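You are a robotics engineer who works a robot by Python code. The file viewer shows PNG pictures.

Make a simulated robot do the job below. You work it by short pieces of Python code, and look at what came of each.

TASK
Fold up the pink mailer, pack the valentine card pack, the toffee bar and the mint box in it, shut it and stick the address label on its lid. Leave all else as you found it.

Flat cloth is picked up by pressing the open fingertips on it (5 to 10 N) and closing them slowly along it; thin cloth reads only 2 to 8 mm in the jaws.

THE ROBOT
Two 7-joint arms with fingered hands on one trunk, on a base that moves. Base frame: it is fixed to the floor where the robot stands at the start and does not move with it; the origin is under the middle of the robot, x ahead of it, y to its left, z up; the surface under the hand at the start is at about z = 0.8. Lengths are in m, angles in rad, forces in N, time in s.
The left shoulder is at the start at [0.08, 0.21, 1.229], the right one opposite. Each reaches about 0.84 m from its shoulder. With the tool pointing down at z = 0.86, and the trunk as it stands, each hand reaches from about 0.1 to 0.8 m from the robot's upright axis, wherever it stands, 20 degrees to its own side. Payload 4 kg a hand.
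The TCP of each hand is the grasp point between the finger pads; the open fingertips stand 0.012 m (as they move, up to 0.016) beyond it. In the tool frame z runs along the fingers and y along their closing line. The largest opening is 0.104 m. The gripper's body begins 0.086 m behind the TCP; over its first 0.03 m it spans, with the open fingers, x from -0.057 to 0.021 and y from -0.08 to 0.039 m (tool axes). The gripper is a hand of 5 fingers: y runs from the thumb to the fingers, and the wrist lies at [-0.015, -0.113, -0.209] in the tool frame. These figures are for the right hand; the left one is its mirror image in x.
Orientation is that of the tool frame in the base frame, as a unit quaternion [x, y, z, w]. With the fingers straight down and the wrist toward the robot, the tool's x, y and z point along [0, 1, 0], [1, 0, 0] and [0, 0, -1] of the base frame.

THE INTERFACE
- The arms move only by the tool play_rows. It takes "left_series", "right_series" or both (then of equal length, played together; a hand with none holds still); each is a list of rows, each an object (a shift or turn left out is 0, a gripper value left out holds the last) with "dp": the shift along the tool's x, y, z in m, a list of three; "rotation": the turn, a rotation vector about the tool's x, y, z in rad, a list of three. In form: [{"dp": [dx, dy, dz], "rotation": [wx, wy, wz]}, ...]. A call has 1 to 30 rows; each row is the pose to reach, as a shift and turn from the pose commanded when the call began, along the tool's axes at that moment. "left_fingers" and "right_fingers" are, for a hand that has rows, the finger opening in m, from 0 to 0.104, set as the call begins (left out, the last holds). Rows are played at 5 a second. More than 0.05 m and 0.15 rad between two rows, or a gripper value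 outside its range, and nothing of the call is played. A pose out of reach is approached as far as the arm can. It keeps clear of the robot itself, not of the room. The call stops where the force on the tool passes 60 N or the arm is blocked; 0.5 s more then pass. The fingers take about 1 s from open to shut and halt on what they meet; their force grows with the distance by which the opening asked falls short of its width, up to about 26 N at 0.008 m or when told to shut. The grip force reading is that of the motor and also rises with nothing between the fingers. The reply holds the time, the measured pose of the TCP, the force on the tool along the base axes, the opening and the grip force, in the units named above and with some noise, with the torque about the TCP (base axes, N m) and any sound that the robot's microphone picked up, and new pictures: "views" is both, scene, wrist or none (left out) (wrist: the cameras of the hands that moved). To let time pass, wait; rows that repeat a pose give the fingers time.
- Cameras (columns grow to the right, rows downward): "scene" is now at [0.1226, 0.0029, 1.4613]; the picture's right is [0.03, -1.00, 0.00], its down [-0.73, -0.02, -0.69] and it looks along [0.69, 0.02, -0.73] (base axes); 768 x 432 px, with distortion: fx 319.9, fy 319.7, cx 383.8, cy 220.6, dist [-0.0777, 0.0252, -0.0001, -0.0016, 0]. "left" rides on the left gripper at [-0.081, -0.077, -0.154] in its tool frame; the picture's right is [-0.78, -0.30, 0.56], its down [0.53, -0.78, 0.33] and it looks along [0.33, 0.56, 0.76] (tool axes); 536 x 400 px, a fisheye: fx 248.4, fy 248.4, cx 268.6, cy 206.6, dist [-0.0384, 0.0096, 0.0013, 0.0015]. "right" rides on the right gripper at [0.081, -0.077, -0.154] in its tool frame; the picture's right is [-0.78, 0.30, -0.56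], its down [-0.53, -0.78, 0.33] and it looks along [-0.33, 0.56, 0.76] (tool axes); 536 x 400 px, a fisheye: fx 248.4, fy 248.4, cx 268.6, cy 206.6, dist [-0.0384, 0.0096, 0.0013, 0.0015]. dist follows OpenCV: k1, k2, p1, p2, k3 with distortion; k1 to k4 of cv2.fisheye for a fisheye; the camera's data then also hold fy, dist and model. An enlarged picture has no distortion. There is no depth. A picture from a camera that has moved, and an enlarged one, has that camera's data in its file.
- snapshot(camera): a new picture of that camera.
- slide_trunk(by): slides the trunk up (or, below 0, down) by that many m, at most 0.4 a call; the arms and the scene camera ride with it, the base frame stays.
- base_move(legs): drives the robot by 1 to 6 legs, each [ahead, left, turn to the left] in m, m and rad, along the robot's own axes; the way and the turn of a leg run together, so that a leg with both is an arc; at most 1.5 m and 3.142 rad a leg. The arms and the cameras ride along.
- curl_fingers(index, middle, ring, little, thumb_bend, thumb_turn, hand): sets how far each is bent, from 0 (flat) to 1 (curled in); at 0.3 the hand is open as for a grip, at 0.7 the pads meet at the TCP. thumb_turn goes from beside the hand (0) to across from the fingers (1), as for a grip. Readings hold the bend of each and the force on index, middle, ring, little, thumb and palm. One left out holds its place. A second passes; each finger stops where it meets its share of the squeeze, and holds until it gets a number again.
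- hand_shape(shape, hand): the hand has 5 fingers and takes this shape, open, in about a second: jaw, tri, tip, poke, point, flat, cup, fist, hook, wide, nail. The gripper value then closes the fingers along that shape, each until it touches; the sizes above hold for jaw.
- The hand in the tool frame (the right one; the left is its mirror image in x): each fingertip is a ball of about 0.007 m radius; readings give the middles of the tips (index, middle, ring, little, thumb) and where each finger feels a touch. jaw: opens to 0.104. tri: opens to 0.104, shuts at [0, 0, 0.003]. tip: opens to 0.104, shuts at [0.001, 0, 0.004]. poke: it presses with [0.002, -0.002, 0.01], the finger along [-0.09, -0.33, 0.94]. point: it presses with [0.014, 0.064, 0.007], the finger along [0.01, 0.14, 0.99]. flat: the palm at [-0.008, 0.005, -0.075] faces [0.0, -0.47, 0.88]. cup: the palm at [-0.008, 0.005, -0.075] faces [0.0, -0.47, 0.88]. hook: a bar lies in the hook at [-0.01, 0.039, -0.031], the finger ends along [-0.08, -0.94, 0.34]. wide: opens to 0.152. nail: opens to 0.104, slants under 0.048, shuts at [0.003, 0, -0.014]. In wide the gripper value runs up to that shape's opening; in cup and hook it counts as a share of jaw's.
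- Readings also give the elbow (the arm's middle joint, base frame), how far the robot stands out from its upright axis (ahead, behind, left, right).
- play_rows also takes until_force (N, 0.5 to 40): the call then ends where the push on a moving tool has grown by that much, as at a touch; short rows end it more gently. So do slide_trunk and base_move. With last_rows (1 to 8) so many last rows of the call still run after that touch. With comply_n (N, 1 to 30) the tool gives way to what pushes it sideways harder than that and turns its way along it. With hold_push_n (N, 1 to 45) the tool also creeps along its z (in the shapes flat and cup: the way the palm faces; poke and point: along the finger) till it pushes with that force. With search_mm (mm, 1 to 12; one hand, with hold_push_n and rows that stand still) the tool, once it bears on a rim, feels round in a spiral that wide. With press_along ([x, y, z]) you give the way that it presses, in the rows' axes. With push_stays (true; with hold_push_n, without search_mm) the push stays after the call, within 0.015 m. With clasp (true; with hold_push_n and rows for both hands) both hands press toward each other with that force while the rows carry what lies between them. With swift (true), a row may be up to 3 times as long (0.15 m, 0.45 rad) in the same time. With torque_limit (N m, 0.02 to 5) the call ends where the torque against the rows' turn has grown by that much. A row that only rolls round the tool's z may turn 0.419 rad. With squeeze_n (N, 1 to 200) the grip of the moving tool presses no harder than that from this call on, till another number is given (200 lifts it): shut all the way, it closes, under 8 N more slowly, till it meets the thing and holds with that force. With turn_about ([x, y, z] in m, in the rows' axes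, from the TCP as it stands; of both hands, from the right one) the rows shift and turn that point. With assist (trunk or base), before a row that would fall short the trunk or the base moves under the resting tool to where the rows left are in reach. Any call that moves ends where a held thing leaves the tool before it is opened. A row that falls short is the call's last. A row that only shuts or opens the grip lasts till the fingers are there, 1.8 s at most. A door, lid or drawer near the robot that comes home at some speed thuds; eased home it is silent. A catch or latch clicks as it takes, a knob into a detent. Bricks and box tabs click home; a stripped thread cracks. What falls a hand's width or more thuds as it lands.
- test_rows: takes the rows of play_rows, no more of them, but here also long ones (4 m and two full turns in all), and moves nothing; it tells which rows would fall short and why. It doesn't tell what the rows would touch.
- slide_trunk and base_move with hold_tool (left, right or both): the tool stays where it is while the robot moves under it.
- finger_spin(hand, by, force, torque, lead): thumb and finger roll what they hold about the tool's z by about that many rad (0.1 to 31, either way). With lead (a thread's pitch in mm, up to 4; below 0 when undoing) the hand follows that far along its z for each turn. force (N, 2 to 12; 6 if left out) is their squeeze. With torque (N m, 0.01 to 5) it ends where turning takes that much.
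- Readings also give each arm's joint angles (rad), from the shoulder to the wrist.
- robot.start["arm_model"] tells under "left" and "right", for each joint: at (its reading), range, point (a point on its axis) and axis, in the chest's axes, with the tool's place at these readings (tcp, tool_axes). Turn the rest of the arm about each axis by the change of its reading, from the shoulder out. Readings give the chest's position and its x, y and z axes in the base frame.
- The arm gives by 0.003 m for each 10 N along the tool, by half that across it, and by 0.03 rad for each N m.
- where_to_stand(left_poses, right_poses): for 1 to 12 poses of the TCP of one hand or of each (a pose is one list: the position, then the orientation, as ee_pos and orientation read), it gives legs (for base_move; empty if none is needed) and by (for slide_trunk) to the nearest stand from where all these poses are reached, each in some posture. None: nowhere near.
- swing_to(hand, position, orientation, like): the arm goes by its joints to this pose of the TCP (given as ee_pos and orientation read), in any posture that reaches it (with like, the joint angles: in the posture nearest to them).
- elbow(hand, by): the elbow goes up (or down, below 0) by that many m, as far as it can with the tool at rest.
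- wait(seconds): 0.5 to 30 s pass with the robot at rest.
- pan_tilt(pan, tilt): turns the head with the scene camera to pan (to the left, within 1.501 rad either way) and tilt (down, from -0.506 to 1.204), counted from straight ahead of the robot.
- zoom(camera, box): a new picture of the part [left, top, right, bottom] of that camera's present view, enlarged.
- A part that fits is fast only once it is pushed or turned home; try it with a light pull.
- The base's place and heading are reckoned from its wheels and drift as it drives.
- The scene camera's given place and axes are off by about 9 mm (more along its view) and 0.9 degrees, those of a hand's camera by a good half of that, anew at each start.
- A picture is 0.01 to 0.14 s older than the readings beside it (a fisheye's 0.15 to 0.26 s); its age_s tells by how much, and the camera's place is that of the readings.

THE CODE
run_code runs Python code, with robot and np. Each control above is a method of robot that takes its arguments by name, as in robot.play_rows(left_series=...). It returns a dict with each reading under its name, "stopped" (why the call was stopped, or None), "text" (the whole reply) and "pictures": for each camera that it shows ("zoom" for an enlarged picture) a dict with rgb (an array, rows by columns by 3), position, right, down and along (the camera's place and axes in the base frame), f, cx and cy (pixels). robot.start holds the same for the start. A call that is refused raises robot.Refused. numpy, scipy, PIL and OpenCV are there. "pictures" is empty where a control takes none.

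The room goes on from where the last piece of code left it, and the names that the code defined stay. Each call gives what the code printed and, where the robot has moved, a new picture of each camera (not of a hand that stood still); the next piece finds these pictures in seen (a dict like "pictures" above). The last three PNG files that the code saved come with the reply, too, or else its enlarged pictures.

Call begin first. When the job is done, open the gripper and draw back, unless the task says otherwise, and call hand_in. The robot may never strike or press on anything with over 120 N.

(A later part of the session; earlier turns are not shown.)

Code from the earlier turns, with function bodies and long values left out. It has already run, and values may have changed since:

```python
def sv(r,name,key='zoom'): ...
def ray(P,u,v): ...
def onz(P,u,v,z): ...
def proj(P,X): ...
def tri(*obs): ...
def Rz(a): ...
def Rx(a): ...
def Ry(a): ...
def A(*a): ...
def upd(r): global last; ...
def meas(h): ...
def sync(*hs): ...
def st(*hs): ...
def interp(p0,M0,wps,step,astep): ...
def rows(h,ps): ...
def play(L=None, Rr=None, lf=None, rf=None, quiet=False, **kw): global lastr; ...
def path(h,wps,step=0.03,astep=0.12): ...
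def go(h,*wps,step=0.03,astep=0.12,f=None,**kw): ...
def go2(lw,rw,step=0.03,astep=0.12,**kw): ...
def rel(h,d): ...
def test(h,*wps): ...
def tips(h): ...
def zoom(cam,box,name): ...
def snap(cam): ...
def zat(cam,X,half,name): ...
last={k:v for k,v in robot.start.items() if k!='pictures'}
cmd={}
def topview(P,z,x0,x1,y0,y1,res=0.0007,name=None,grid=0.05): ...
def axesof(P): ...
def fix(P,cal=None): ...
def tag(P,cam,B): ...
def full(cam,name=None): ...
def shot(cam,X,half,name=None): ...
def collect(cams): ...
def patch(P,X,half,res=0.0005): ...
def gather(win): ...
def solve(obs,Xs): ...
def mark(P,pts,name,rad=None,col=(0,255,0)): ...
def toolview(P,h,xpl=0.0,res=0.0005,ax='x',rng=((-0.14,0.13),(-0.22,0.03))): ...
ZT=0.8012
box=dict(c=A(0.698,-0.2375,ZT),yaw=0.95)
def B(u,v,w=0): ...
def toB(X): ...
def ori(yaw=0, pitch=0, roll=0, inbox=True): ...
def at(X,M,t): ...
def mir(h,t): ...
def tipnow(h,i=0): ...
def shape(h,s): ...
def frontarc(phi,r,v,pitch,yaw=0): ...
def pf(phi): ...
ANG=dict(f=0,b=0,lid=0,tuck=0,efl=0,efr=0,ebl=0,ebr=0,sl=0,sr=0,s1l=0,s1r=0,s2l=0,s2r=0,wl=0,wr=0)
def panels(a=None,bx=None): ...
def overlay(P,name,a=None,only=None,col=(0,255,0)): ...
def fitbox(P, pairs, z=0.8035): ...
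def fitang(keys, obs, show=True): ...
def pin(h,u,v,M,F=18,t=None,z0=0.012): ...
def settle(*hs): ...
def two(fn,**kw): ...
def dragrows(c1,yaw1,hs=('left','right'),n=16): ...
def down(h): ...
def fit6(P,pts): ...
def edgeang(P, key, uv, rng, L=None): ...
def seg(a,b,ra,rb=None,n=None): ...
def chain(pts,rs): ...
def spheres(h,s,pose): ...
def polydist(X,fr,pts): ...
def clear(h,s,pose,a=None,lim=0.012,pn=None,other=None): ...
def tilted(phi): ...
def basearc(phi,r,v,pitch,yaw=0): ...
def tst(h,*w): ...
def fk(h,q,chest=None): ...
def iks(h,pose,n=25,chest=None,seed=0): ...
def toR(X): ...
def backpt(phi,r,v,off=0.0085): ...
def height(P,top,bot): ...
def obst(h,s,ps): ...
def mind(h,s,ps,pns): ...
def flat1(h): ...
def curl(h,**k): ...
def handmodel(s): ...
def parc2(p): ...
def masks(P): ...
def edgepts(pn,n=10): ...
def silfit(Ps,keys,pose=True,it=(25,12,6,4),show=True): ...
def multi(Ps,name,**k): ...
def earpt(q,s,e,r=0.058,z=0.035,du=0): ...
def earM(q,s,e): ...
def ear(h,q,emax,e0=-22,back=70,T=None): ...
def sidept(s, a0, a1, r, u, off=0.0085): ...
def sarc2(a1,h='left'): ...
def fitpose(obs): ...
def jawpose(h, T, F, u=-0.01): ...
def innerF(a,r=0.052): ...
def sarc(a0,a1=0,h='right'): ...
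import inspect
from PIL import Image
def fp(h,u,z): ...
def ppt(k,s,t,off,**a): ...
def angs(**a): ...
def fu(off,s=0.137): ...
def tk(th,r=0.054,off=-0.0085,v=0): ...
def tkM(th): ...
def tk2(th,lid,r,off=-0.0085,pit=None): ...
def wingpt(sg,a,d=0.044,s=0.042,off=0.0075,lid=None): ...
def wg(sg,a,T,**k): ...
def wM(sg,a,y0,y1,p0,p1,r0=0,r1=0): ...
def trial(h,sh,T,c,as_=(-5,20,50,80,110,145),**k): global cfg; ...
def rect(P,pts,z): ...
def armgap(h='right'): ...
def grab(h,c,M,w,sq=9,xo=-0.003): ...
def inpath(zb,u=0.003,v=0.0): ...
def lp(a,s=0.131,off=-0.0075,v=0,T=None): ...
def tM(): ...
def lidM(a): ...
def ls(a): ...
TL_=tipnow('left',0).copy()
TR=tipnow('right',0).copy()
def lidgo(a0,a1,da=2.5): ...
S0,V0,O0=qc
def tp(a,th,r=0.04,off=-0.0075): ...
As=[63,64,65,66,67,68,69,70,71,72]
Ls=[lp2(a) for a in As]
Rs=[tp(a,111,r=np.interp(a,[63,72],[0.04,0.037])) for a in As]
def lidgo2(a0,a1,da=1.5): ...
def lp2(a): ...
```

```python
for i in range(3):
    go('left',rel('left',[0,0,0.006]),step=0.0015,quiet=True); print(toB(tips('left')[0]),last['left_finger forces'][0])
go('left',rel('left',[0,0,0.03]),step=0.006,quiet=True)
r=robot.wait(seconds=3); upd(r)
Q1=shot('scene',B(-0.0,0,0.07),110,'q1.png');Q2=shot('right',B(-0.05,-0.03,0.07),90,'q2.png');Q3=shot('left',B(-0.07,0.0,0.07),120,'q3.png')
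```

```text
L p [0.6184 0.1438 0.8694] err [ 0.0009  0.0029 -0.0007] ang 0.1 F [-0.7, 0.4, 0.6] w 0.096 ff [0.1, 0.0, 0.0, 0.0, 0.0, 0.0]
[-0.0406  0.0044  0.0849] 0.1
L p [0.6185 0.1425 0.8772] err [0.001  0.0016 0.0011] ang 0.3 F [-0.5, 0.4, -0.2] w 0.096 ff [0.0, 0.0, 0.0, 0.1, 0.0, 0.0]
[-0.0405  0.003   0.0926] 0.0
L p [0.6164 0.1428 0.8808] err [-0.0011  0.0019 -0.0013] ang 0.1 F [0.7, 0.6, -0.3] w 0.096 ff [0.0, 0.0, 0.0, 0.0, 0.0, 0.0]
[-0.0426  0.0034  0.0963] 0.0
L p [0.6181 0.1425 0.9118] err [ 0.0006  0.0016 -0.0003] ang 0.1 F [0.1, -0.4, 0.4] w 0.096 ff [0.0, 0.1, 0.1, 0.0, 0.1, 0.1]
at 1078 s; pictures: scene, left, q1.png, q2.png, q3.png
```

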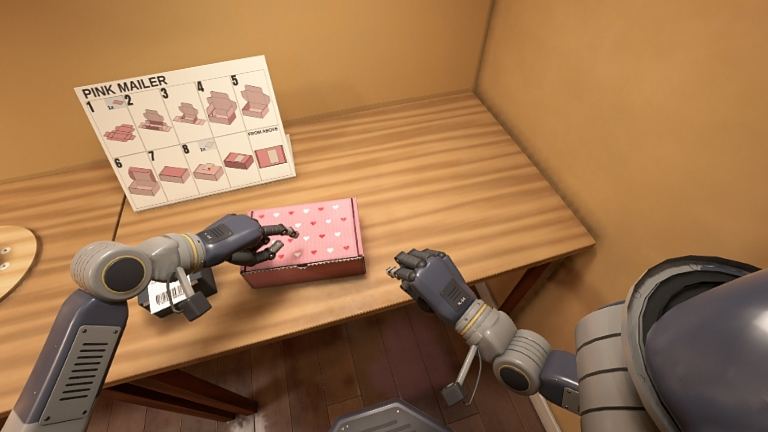

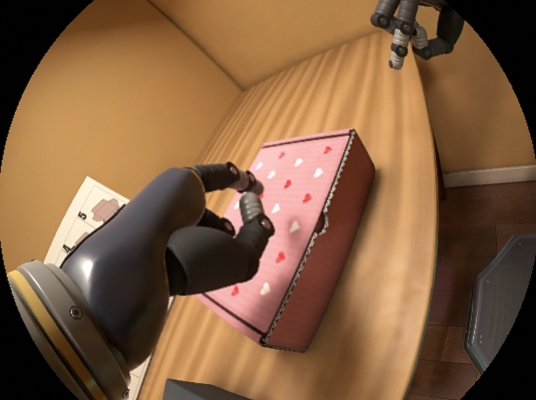

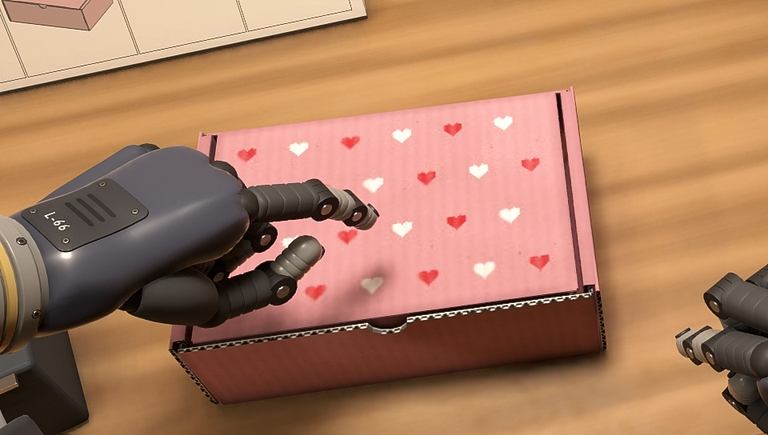

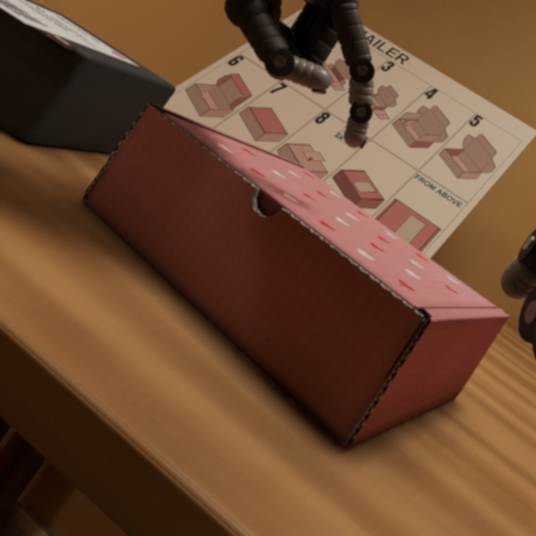

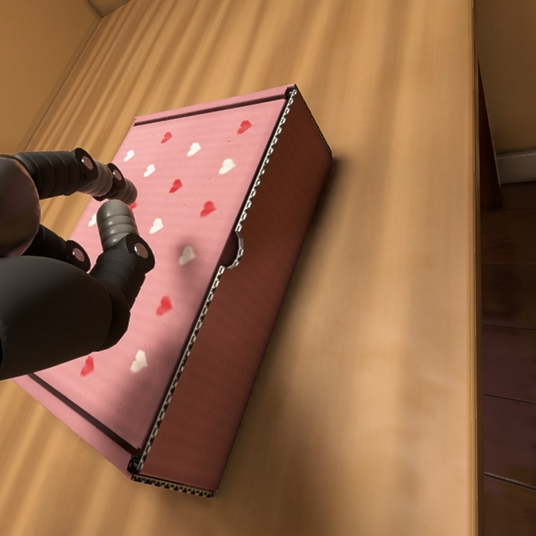

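```python
ANG.update(lid=90.5,tuck=90,b=89.5)
fitpose([(Q1,(-0.078,-0.118,0.001),(606,351)),(Q1,(-0.078,0.118,0.001),(218,405)),(Q1,(-0.079,0,0.0748),(387,323)),(Q1,(0.078,0.115,0.075),(201,134)),(Q1,(0.078,-0.115,0.075),(571,89)),(Q2,(-0.079,-0.117,0.0748),(427,316)),(Q2,(-0.079,0.117,0.0748),(152,106)),(Q3,(-0.079,0.117,0.0748),(133,474)),(Q3,(-0.079,-0.117,0.0748),(294,87))])
go('left',rel('left',[0,0,0.06]),(A(0.50,0.50,1.0),ori(-15,25,0,inbox=False)),quiet=True)
dc=A(0.61,0.35,0.872)
Q1=shot('scene',dc,55,'q1.png');Q2=shot('right',dc,45,'q2.png');Q3=shot('left',dc,90,'q3.png')
```

```text
{'c': array([0.6936, 0.0886, 0.8012]), 'yaw': np.float64(0.7399638147747807)} d [ 0.0032  0.0007 -0.2239] res [-0.8  1.7 -0.8  2.5  0.1 -1.1  5.4 -2.3 -4.5 -1.3  0.6  1.9 -3.2 -2.  -1.4 -1.3 -0.5 -0.5]
L p [0.5016 0.5017 1.003 ] err [0.0016 0.0017 0.003 ] ang 0.5 F [-0.5, 0.4, -0.4] w 0.096 ff [0.0, 0.0, 0.0, 0.0, 0.0, 0.1]
at 1082 s; pictures: scene, left, q1.png, q2.png, q3.png
```

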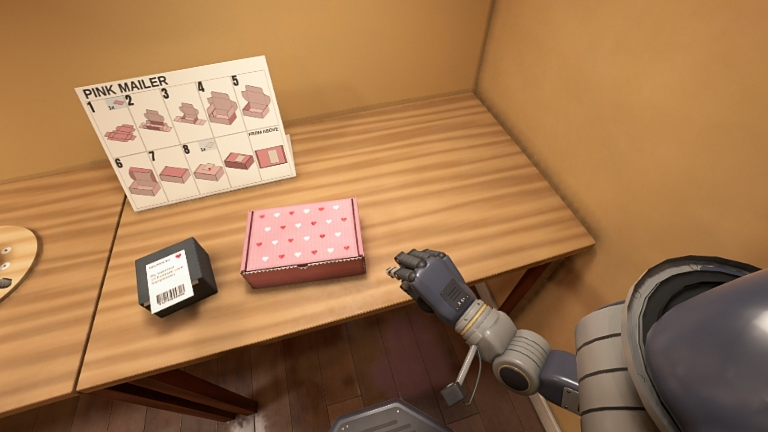

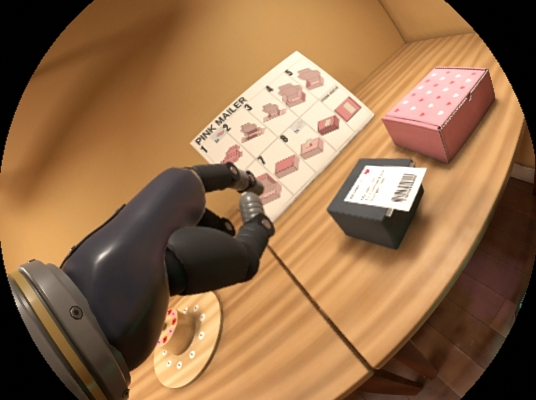

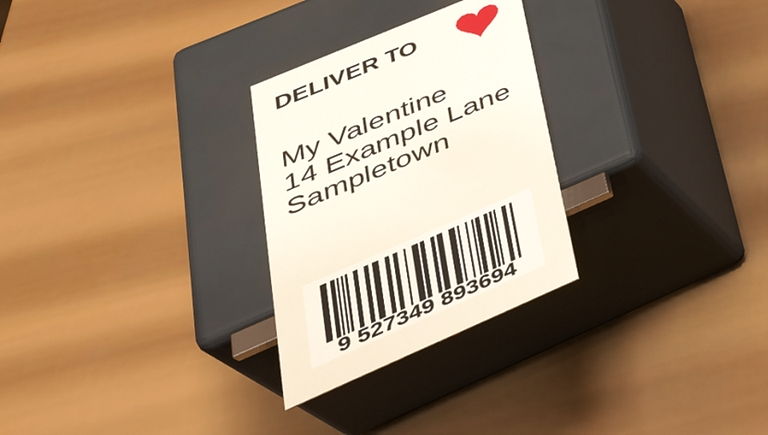

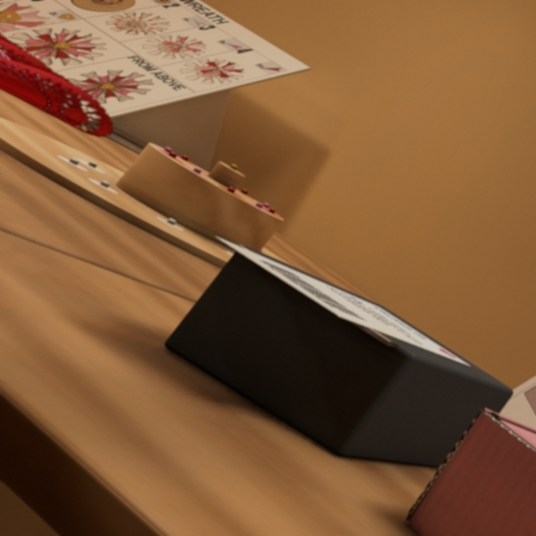

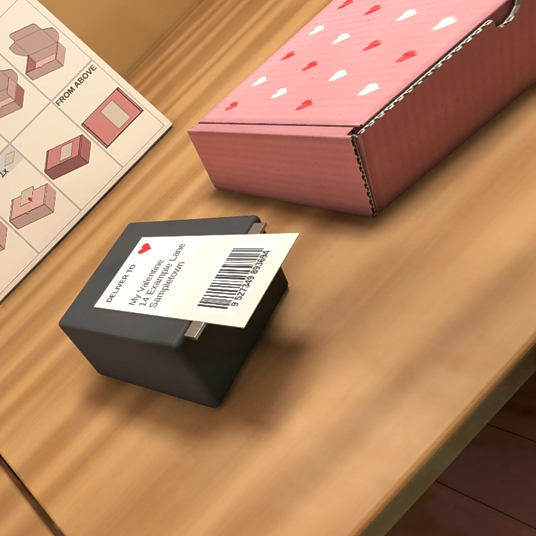

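```python
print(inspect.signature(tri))
def tr(*obs):
    Am=np.zeros((3,3)); b=np.zeros(3); L=[]
    for P,(u,v) in obs:
        r_=ray(P,u,v); 
        o,d=(r_ if isinstance(r_,tuple) else (np.array(P['position']),r_)); d=d/np.linalg.norm(d); N=np.eye(3)-np.outer(d,d); Am+=N; b+=N@o; L.append((o,N))
    X=np.linalg.solve(Am,b); return X,[round(float(np.linalg.norm(N@(X-o))),4) for o,N in L]
nl=tr((Q1,(286,410)),(Q3,(246,327)),(Q2,(217,237))); nr=tr((Q1,(579,279)),(Q3,(299,233)),(Q2,(339,318))); fl=tr((Q1,(251,87)),(Q3,(94,306)))
print(nl,nr,fl)
print('bar',tr((Q1,(233,357)),(Q3,(196,337))),tr((Q1,(612,195)),(Q3,(267,225))))
print('body',tr((Q1,(198,345)),(Q3,(177,347))),tr((Q1,(641,160)),(Q3,(259,217))))
topview(Q1,nl[0][2],0.55,0.72,0.27,0.44,res=0.0003,name='t1.png',grid=0.02)
topview(Q3,nl[0][2],0.55,0.72,0.27,0.44,res=0.0003,name='t2.png',grid=0.02)
```

```text
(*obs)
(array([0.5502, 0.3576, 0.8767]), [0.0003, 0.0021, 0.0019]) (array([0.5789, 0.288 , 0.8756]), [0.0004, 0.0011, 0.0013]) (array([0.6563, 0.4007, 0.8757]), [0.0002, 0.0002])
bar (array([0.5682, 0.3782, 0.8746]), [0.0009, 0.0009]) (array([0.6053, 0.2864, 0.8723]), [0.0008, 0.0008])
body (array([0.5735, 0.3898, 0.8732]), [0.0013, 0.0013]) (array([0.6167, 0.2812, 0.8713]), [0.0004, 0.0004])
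at 1082 s; pictures: t1.png, t2.png
```

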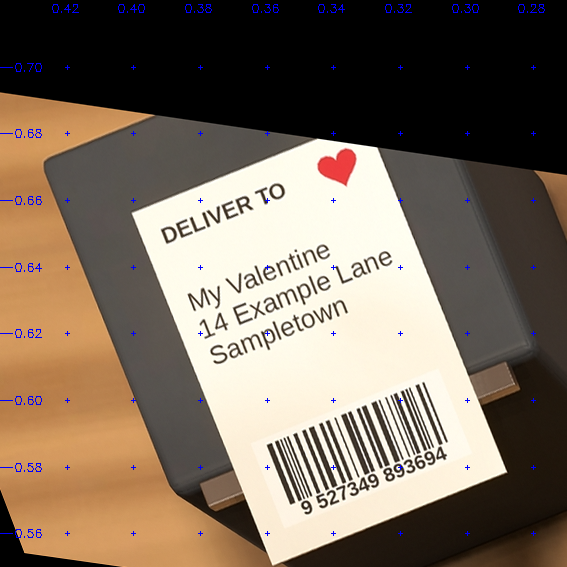

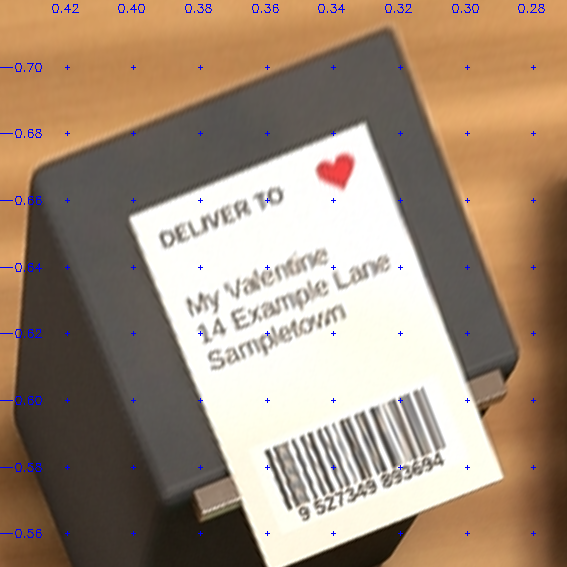

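```python
r=robot.zoom(camera='scene',box=[250,140,295,175]); Image.fromarray(r['pictures']['zoom']['rgb']).save('s1.png')
r=robot.base_move(legs=[[-0.12,0.06,0]]); upd(r); print(r['stopped'], last['robot x, y, heading']); sync()
shape('left','jaw'); play(L=[cmd['left']]*3,lf=0.06,quiet=True)
shape('left','tri'); play(L=[cmd['left']]*5,lf=0.03,quiet=True,squeeze_n=12); print(last['left_fingertips'],last['left_bend'])
play(L=[cmd['left']]*6,lf=0.0,quiet=True); print(last['left_fingertips'],last['left_finger forces'],last['left_width'])
play(L=[cmd['left']]*5,lf=0.03,quiet=True)
Q1=shot('scene',dc,45,'q1.png')
```

```text
None [0.0575, 0.0256, 0.144]
[[-0.0077, 0.0223, 0.0047], [0.0095, 0.0222, 0.0035], [0.0249, -0.007, -0.0556], [0.0364, -0.0078, -0.062], [0.0005, -0.0226, 0.0027]] [0.59, 0.59, 0.95, 0.96, 0.58, 1.0]
[[-0.0081, 0.003, 0.0045], [0.0095, 0.0017, 0.0032], [0.0252, -0.0062, -0.064], [0.0371, -0.0056, -0.0702], [0.0001, -0.0044, 0.0016]] [0.1, 0.1, 0.0, 0.0, 0.0, 0.1] 0.0003
at 1096 s; pictures: scene, right, left, s1.png, q1.png
```

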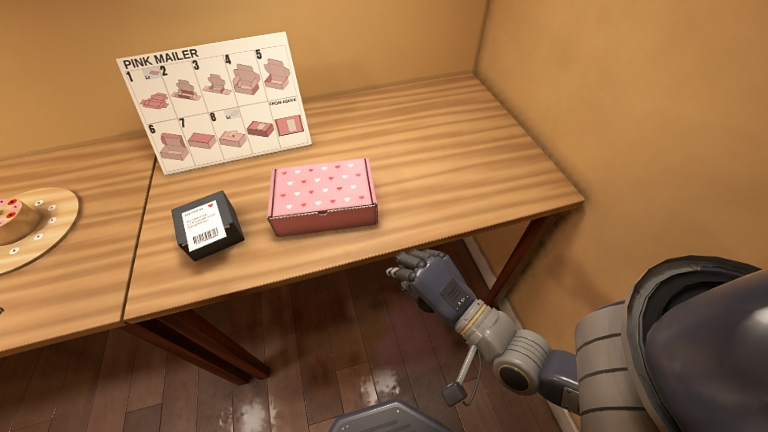

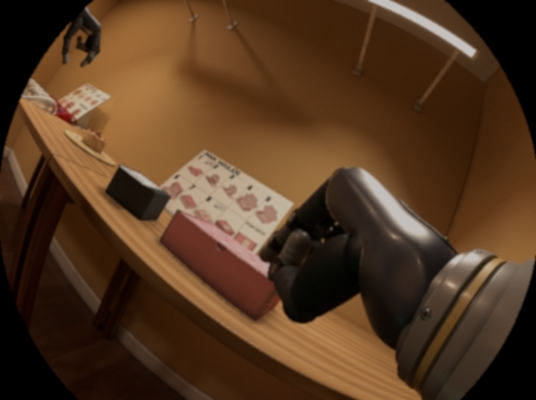

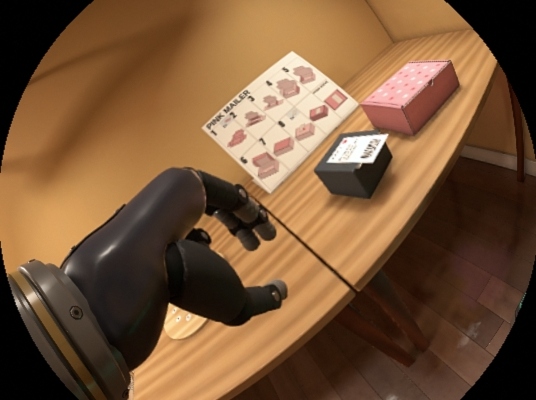

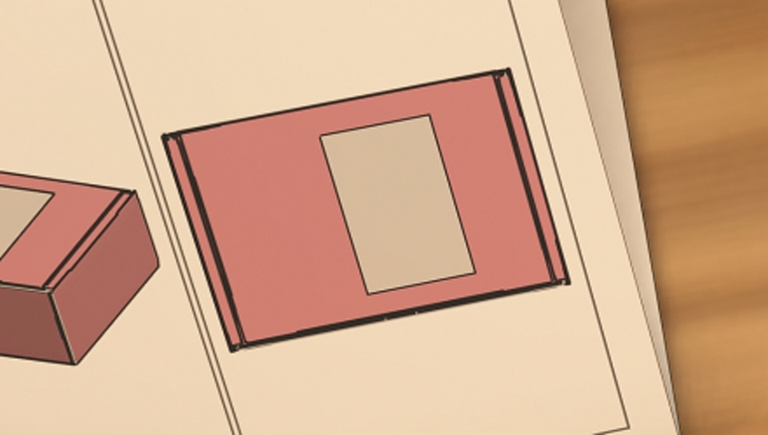

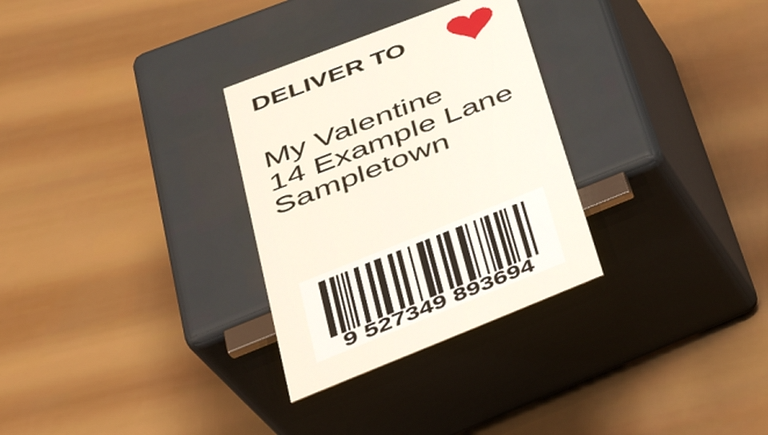

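```python
import cv2
H=cv2.getPerspectiveTransform(np.float32([(162,135),(510,68),(570,284),(231,352)]),np.float32([(0.078,0.118),(0.078,-0.118),(-0.078,-0.118),(-0.078,0.118)]))
Lc=cv2.perspectiveTransform(np.float32([[(320,136),(430,114),(475,272),(368,295)]]),H)[0]; print(Lc.round(4),Lc.mean(0))
nl,nr,fl=[onz(Q1,*p,0.876) for p in ((292,403),(604,275),(224,88))]; print(nl,nr,fl)
ln=(nl+nr)/2; ld=(fl-nl)/np.linalg.norm(fl-nl); lyaw=np.degrees(np.arctan2(ld[1],ld[0])); print(ln,lyaw)
for pit in (70,75,80):
    M=ori(lyaw,pit,0,inbox=False); ps=(ln+ld*0.009,M)
    S=spheres('left',0.03,ps)
    print(pit,clear('left',0.03,ps,lim=0.03),{k:np.round((v[0][:,2]-v[1]).min()-ZT,3) for k,v in S.items()})
    tst('left',(ln-ld*0.1+[0,0,0.06],M),(ln-ld*0.05,M),ps,(ln-ld*0.06+[0,0,0.03],M))
```

```text
[[ 0.057   0.0176]
 [ 0.0575 -0.0575]
 [-0.0564 -0.0572]
 [-0.0575  0.0175]] [ 0.0002 -0.0199]
[0.5511 0.3587 0.876 ] [0.5793 0.2884 0.876 ] [0.6577 0.4011 0.876 ]
[0.5652 0.3236 0.876 ] 21.663023585312416
70  {'palm': np.float64(0.059), 'wrist': np.float64(-0.008), 'cam': np.float64(0.03), 'index': np.float64(0.087), 'others': np.float64(0.087), 'thumb': np.float64(0.044)}
every row is in reach
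75  {'palm': np.float64(0.048), 'wrist': np.float64(-0.028), 'cam': np.float64(0.014), 'index': np.float64(0.088), 'others': np.float64(0.088), 'thumb': np.float64(0.044)}
every row is in reach
80  {'palm': np.float64(0.037), 'wrist': np.float64(-0.048), 'cam': np.float64(-0.003), 'index': np.float64(0.089), 'others': np.float64(0.089), 'thumb': np.float64(0.043)}
every row is in reach
at 1096 s; pictures: scene
```

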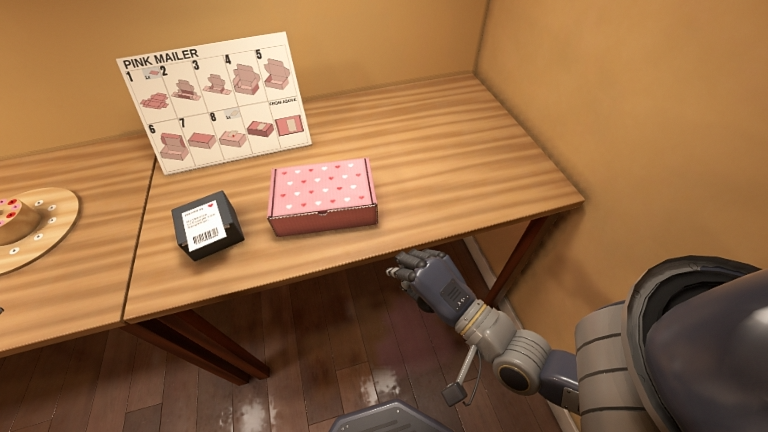

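```python
Ml=ori(21.8,78,0,inbox=False); ld=Rz(21.8)@A(1,0,0)
go('left',(A(0.44,0.32,0.96),ori(15,60,0,inbox=False)),(ln-ld*0.07+[0,0,0.0],Ml),quiet=True)
go('left',(ln-ld*0.025,Ml),step=0.012); print(tips('left')[0],tips('left')[1],tips('left')[4],last['left_elbow'])
Q3=shot('left',ln,80,'q3.png'); Q2=shot('right',ln,35,'q2.png'); Q1=shot('scene',ln,45,'q1.png')
```

```text
L p [0.5024 0.2979 0.8781] err [0.0022 0.0003 0.0021] ang 0.4 F [-0.1, 0.4, 0.5] w 0.0296 ff [0.0, 0.1, 0.1, 0.1, 0.0, 0.0]
L p [0.5425 0.3148 0.8774] err [0.0005 0.0005 0.0014] ang 0.4 F [-0.2, 0.2, 0.4] w 0.0296 ff [0.1, 0.0, 0.1, 0.0, 0.0, 0.1]
[0.553  0.3105 0.8985] [0.5463 0.3259 0.8973] [0.5407 0.3148 0.8547] [0.1472, 0.0554, 0.9642]
at 1102 s; pictures: scene, left, q3.png, q2.png, q1.png
```

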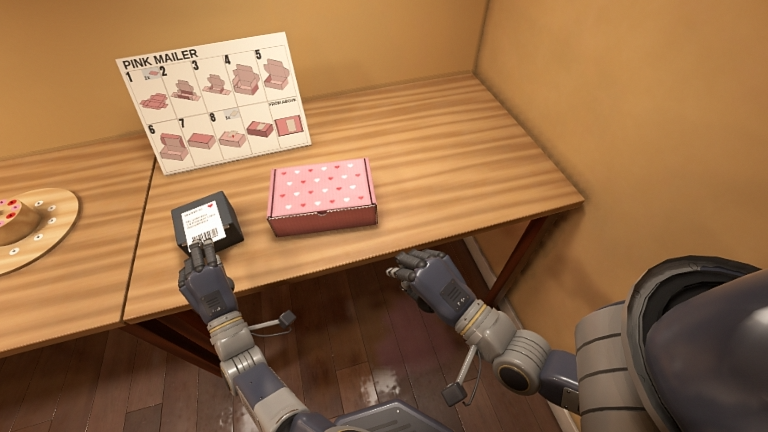

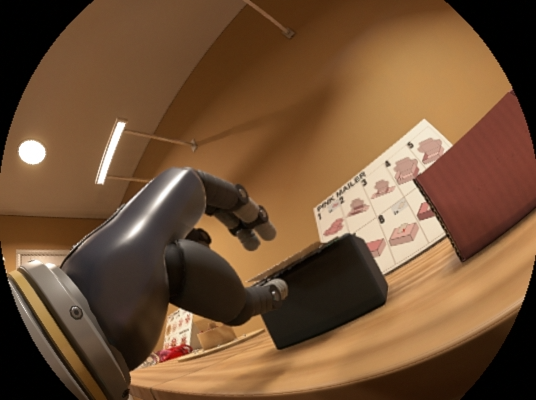

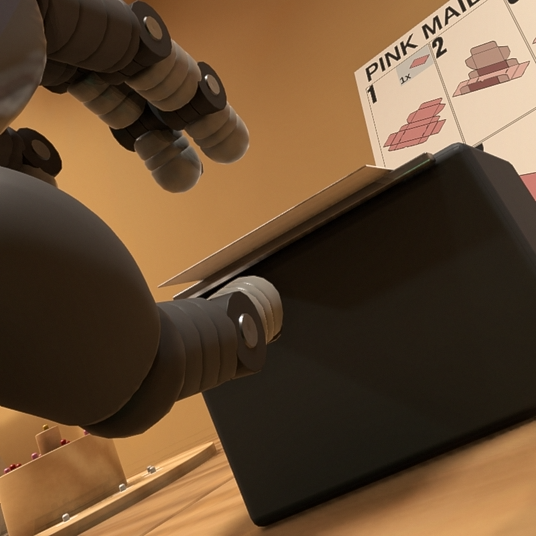

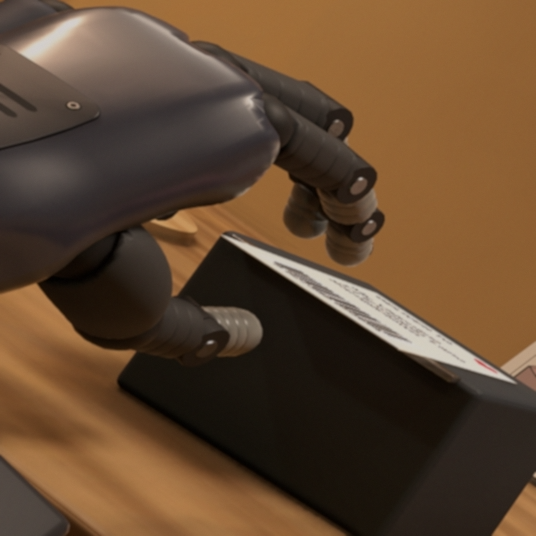

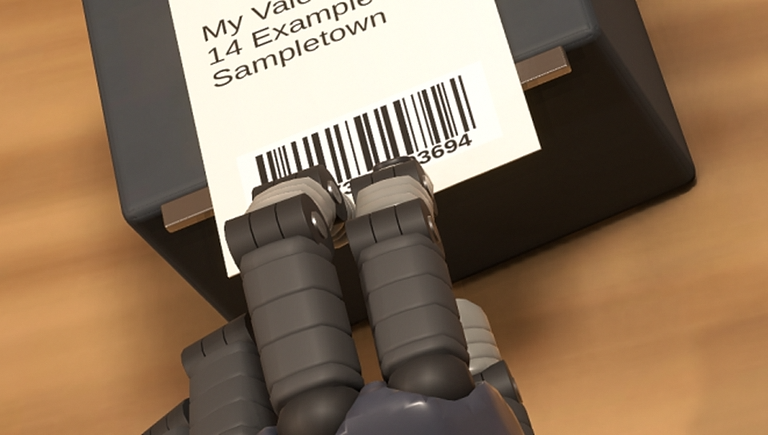

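```python
a=tr((Q3,(159,286)),(Q1,(228,277))); b=tr((Q3,(365,165)),(Q1,(541,149))); print(a,b)
ln2=(a[0]+b[0])/2; print(ln2)
e=meas('left')[0]-cmd['left'][0]
tgt=ln2+ld*0.0095+A(0,0,0.0012)
go('left',(tgt-e,Ml),step=0.005); print(tgt,meas('left')[0])
for w in (0.018,0.010):
    play(L=[cmd['left']]*3,lf=w,quiet=True); print(w,[np.round(tips('left')[i]-ln2,4) for i in (0,1,4)],last['left_finger forces'])
Q3=shot('left',ln,60,'q3.png'); Q2=shot('right',ln,30,'q2.png')
```

```text
(array([0.5508, 0.3583, 0.877 ]), [0.0, 0.0]) (array([0.5787, 0.288 , 0.8769]), [0.0001, 0.0001])
[0.5647 0.3232 0.877 ]
L p [0.573  0.3253 0.8777] err [-0.0001 -0.0009  0.0009] ang 0.3 F [0.0, 0.1, -0.2] w 0.0296 ff [0.0, 0.0, 0.1, 0.0, 0.1, 0.0]
[0.5736 0.3267 0.8782] [0.573  0.3253 0.8777]
0.018 [array([ 0.0179, -0.0025,  0.0151]), array([0.0126, 0.0133, 0.0156]), array([ 0.0072,  0.0022, -0.0161])] [0.0, 0.0, 0.0, 0.0, 0.0, 0.1]
0.01 [array([ 0.0176, -0.004 ,  0.0124]), array([0.0107, 0.012 , 0.013 ]), array([ 0.0084,  0.0016, -0.0147])] [0.0, 0.0, 0.0, 0.0, 0.0, 0.1]
at 1106 s; pictures: scene, left, q3.png, q2.png
```

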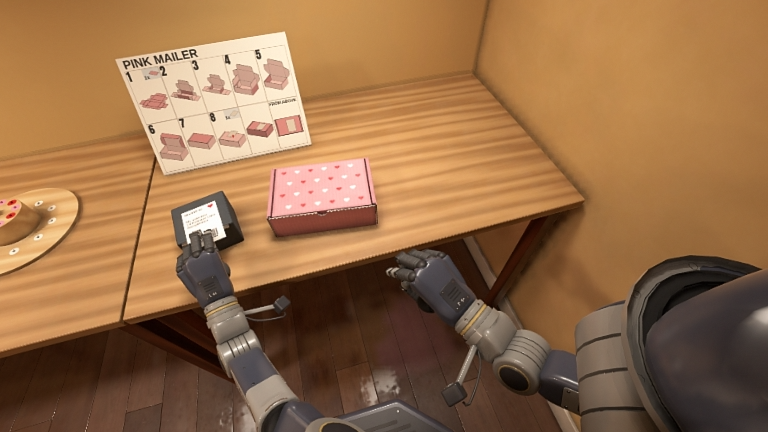

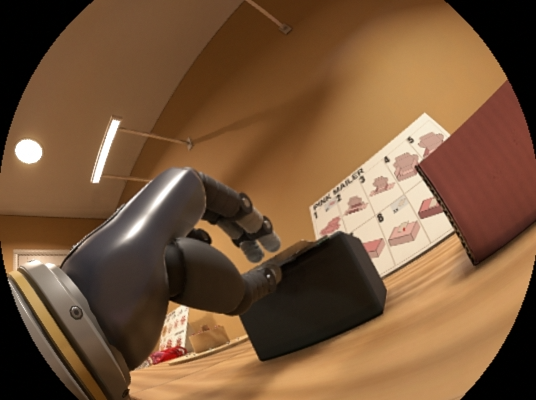

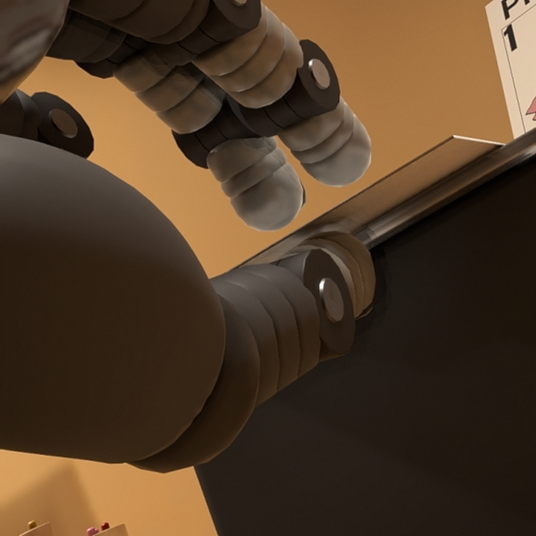

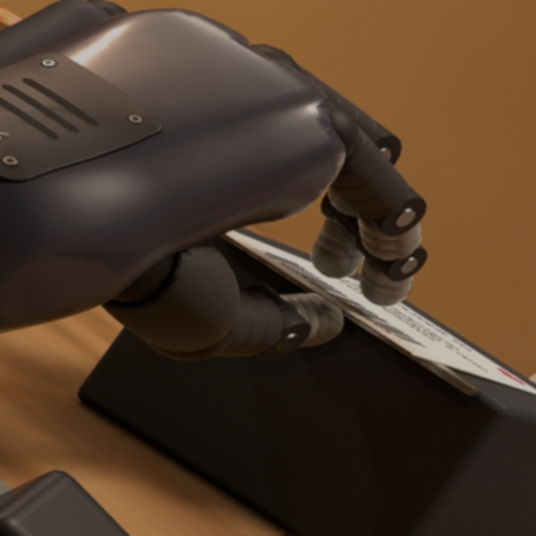

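```python
go('left',rel('left',ld*0.0025+A(0,0,0.001)),quiet=True)
play(L=[cmd['left']]*9,lf=0.0,squeeze_n=10); st('left'); print([np.round(tips('left')[i]-ln2,4) for i in (0,1,4)])
Q3=shot('left',ln,60,'q3.png'); Q2=shot('right',ln+ld*0.03,35,'q2.png'); Q1=shot('scene',dc,45,'q1.png')
```

```text
L p [0.5756 0.3273 0.8791] err [0.0002 0.0002 0.0013] ang 0.3 F [-0.4, -0.6, 0.2] w 0.0091 ff [0.0, 0.1, 0.0, 0.0, 0.0, 0.0]
>> left_mean force: [-0.04, -0.05, 0.24] | left_touch: [[-0.0096, 0.0, 0.0053], [0.0094, 0.0007, 0.0036], -, -, [-0.0003, -0.0015, 0.0015]] | right_mean force: [0.15, -0.18, 0.07]
L p [0.5756 0.3271 0.8792] err [ 0.0002 -0.      0.0014] ang 0.3 F [0.0, 0.0, 0.0] w 0.0001 ff [5.1, 4.3, 0.0, 0.0, 9.1, 0.1]
[array([ 0.0189, -0.0026,  0.0069]), array([0.0109, 0.0143, 0.0061]), array([ 0.0129,  0.0042, -0.0048])]
at 1109 s; pictures: scene, left, q3.png, q2.png, q1.png
```

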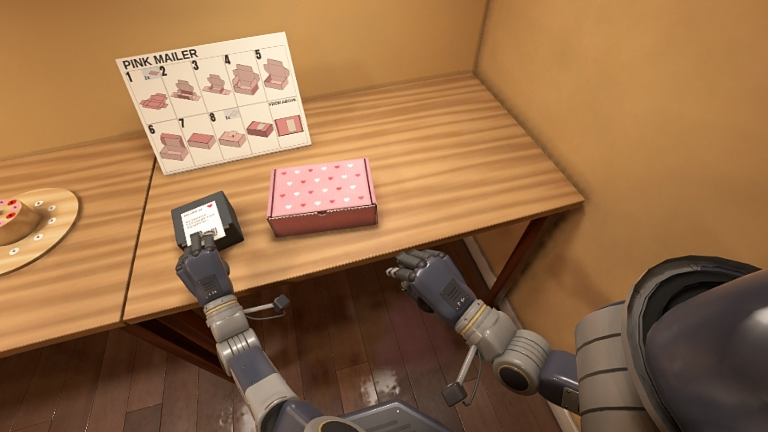

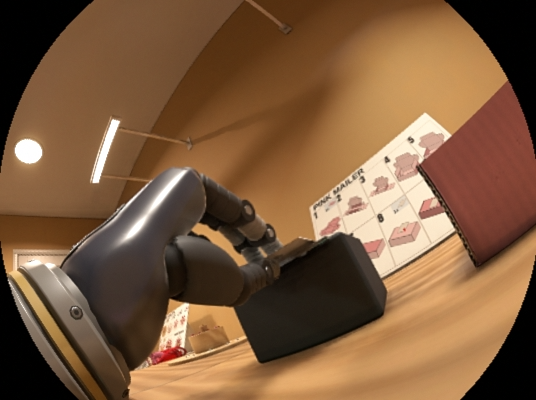

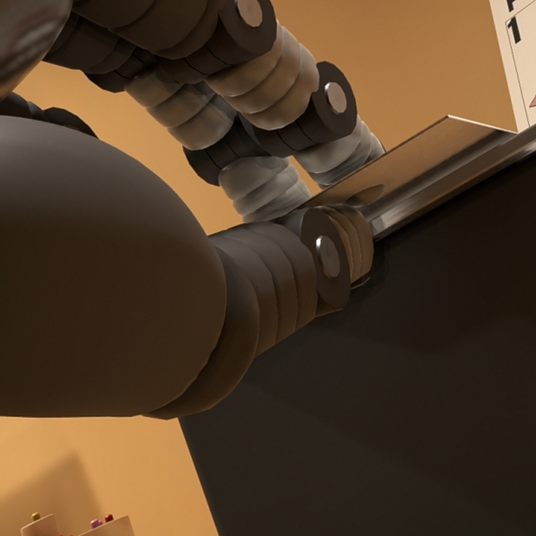

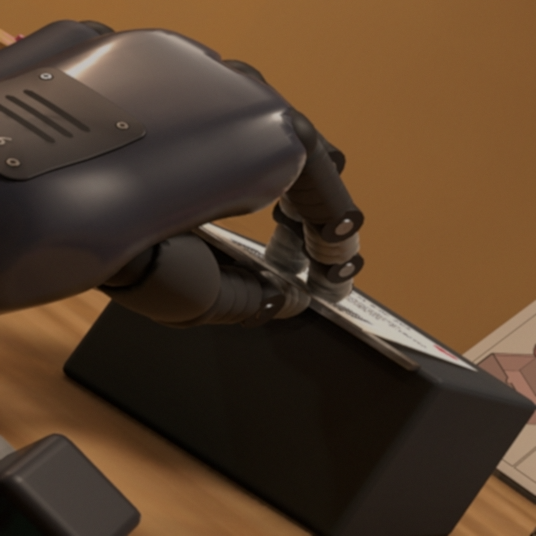

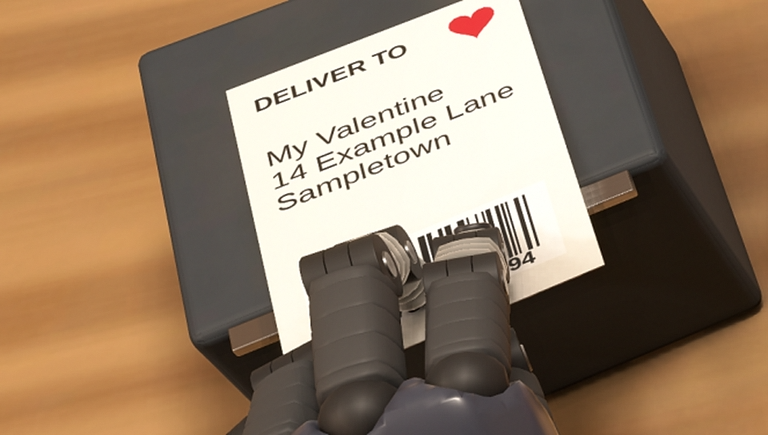

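```python
go('left',rel('left',-ld*0.012+A(0,0,0.004)),step=0.002,until_force=5); print(lastr['stopped'],lastr.get('heard'))
Q2=shot('right',ln+ld*0.03,35,'q2.png'); Q1=shot('scene',dc,50,'q1.png')
```

```text
>> left_touch: [[-0.009, -0.0003, 0.0043], [0.0091, -0.0003, 0.0046], -, -, [-0.0003, -0.0007, 0.0022]]
L p [0.5654 0.3228 0.884 ] err [0.0012 0.0001 0.0022] ang 0.3 F [0.1, 0.1, 0.7] w 0.0001 ff [4.8, 4.2, 0.0, 0.0, 8.9, 0.0]
None None
at 1111 s; pictures: scene, left, q2.png, q1.png
```

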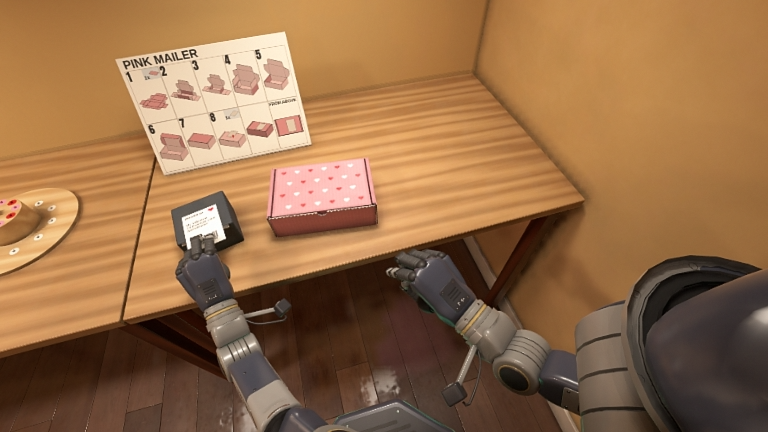

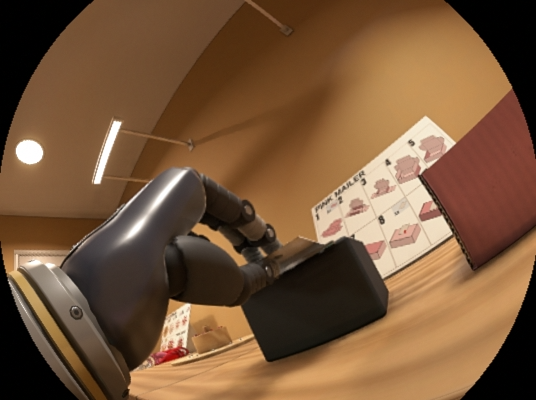

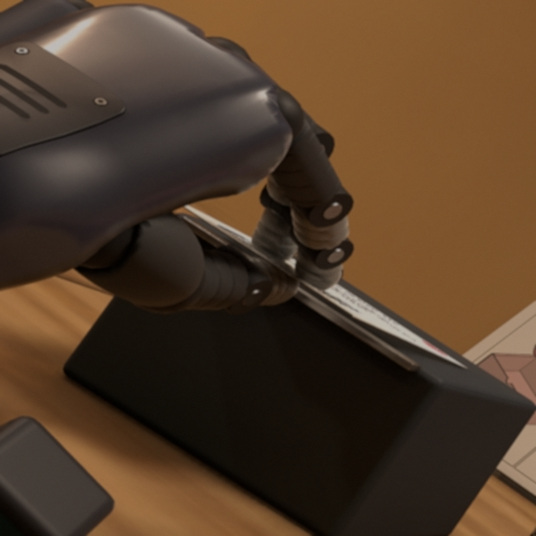

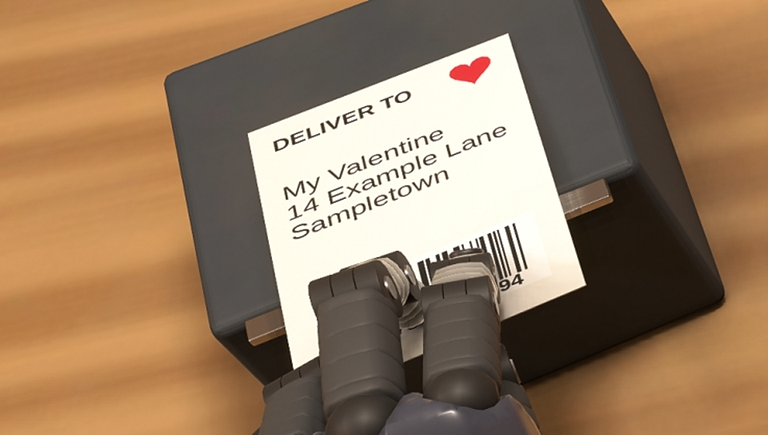

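```python
go('left',rel('left',-ld*0.015+A(0,0,0.03)),rel('left',-ld*0.02+A(0,0,0.085)),step=0.006); print(lastr['stopped'],lastr.get('heard'))
X=meas('left')[0]+ld*0.05-A(0,0,0.02)
Q3=shot('left',X,100,'q3.png');Q2=shot('right',X,50,'q2.png'); Q1=shot('scene',X,55,'q1.png')
```

```text
>> left_touch: [[-0.0088, 0.0006, 0.0043], [0.0089, 0.0002, 0.0044], -, -, [-0.0001, -0.0002, 0.0029]]
L p [0.5457 0.3147 0.9688] err [ 0.     -0.0005  0.002 ] ang 0.3 F [0.2, -0.4, 0.1] w 0.0001 ff [4.5, 4.3, 0.0, 0.0, 8.8, 0.0]
None None
at 1114 s; pictures: scene, left, q3.png, q2.png, q1.png
```

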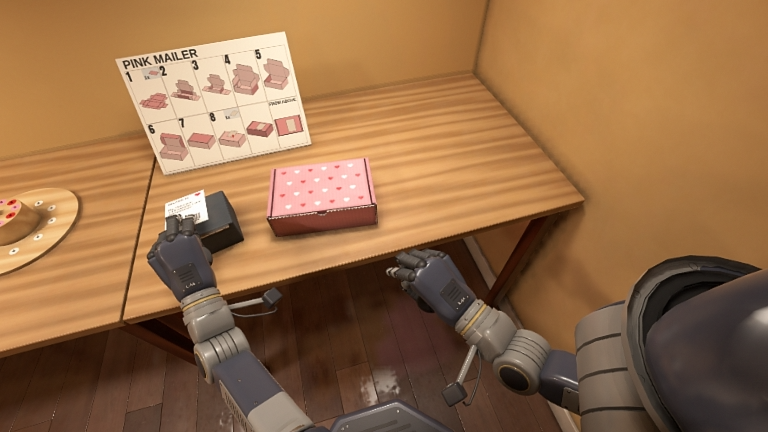

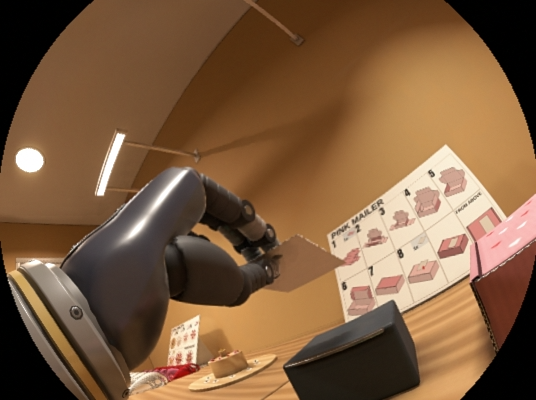

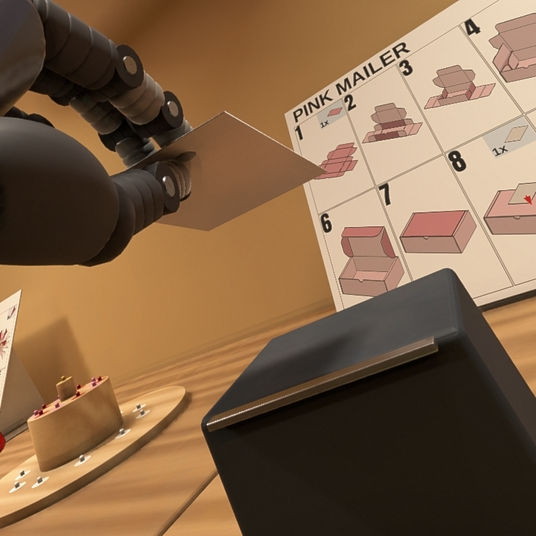

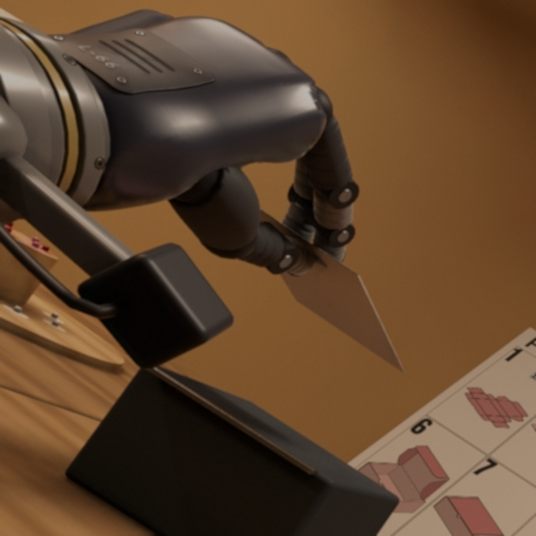

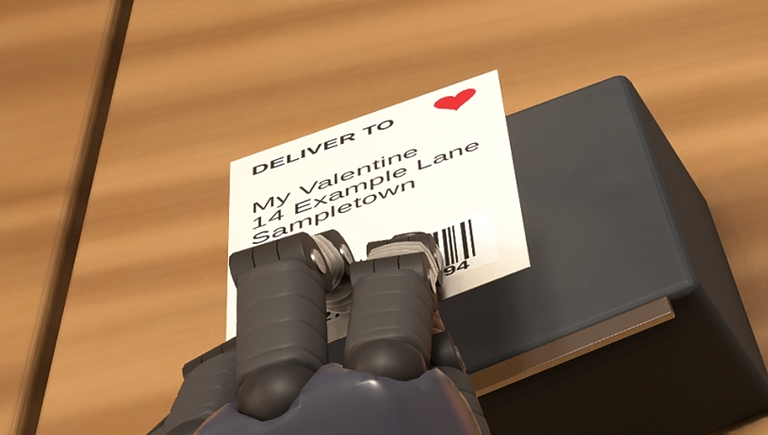

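```python
fr=tr((Q1,(497,70)),(Q2,(404,372)),(Q3,(326,172))); fl=tr((Q1,(231,161)),(Q3,(206,231)),(Q2,(297,300))); nr=tr((Q1,(530,267)),(Q2,(359,275)),(Q3,(224,111)))
print(fr,fl,nr)
p,M=meas('left')
def labframe(fr,fl,nr):
    ex=fr-nr; L=np.linalg.norm(ex); ex/=L; ey=fl-fr; Wd=np.linalg.norm(ey); ey=ey-ex*(ey@ex); ey/=np.linalg.norm(ey); 
    F=np.column_stack([ex,ey,np.cross(ex,ey)]); far=(fr+fl)/2
    print('L,W',round(L,4),round(Wd,4),'yaw',np.degrees(np.arctan2(ex[1],ex[0])).round(1),'tilt',np.degrees(-np.arcsin(ex[2])).round(1),'roll',np.degrees(np.arcsin(ey[2])).round(1),'far',far.round(4))
    return far,F
far,F=labframe(fr[0],fl[0],nr[0])
LT=M.T@(far-p); LF=M.T@F; print(LT,LF.round(3))
```

```text
(array([0.6527, 0.3185, 0.9453]), [0.0003, 0.001, 0.0013]) (array([0.6243, 0.3885, 0.9469]), [0.0005, 0.0023, 0.0019]) (array([0.5496, 0.2761, 0.9711]), [0.0005, 0.0014, 0.001])
L,W 0.1144 0.0756 yaw 22.3 tilt 13.1 roll 1.2 far [0.6385 0.3535 0.9461]
[ 0.0017 -0.0011  0.1031] [[ 0.011  1.    -0.016]
 [-0.017  0.016  1.   ]
 [ 1.    -0.01   0.017]]
at 1114 s; pictures: none, as the robot has not moved
```

```python
def labpose(u,v,z,t):
    Fw=Rz(box['yaw'])@Ry(t); Mw=Fw@LF.T
    return (B(u,v,z)-Mw@LT,Mw)
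print((Ry(20)@A(1,0,0)).round(2))
for t in (15,18,21,25):
    ps=labpose(0.057,-0.02,0.0778,t); print(t,toB(ps[0]),clear('left',0.0,ps,lim=0.02),'|',clear('left',0.014,ps,lim=0.02))
Mr=ori(60,28)
rp=at(B(0.048,-0.02,0.089),Mr,TR); print('right',clear('right','poke',rp,lim=0.02,other=(0.0,labpose(0.057,-0.02,0.078,20))))
tst('left',labpose(0.05,0.05,0.14,18),labpose(0.057,-0.02,0.078,20))
tst('right',at(B(-0.1,-0.2,0.16),ori(50,40),TR),at(B(0.048,-0.14,0.14),Mr,TR),rp)
```

```text
[ 0.94  0.   -0.34]
15 [-0.0428 -0.0207  0.1039] thumb/lid:5 thumb/tuck:5 thumb/f:6 | thumb/lid:2 thumb/tuck:2 thumb/f:3
18 [-0.0413 -0.0207  0.1091] thumb/lid:12 thumb/tuck:12 thumb/f:13 | thumb/lid:8 thumb/tuck:8 thumb/f:10
21 [-0.0395 -0.0207  0.1142] thumb/lid:19 thumb/tuck:19 | thumb/lid:14 thumb/tuck:15 thumb/f:17
25 [-0.0367 -0.0207  0.1209]  | 
right index/lid:5
every row is in reach
every row is in reach
at 1114 s; pictures: scene
```

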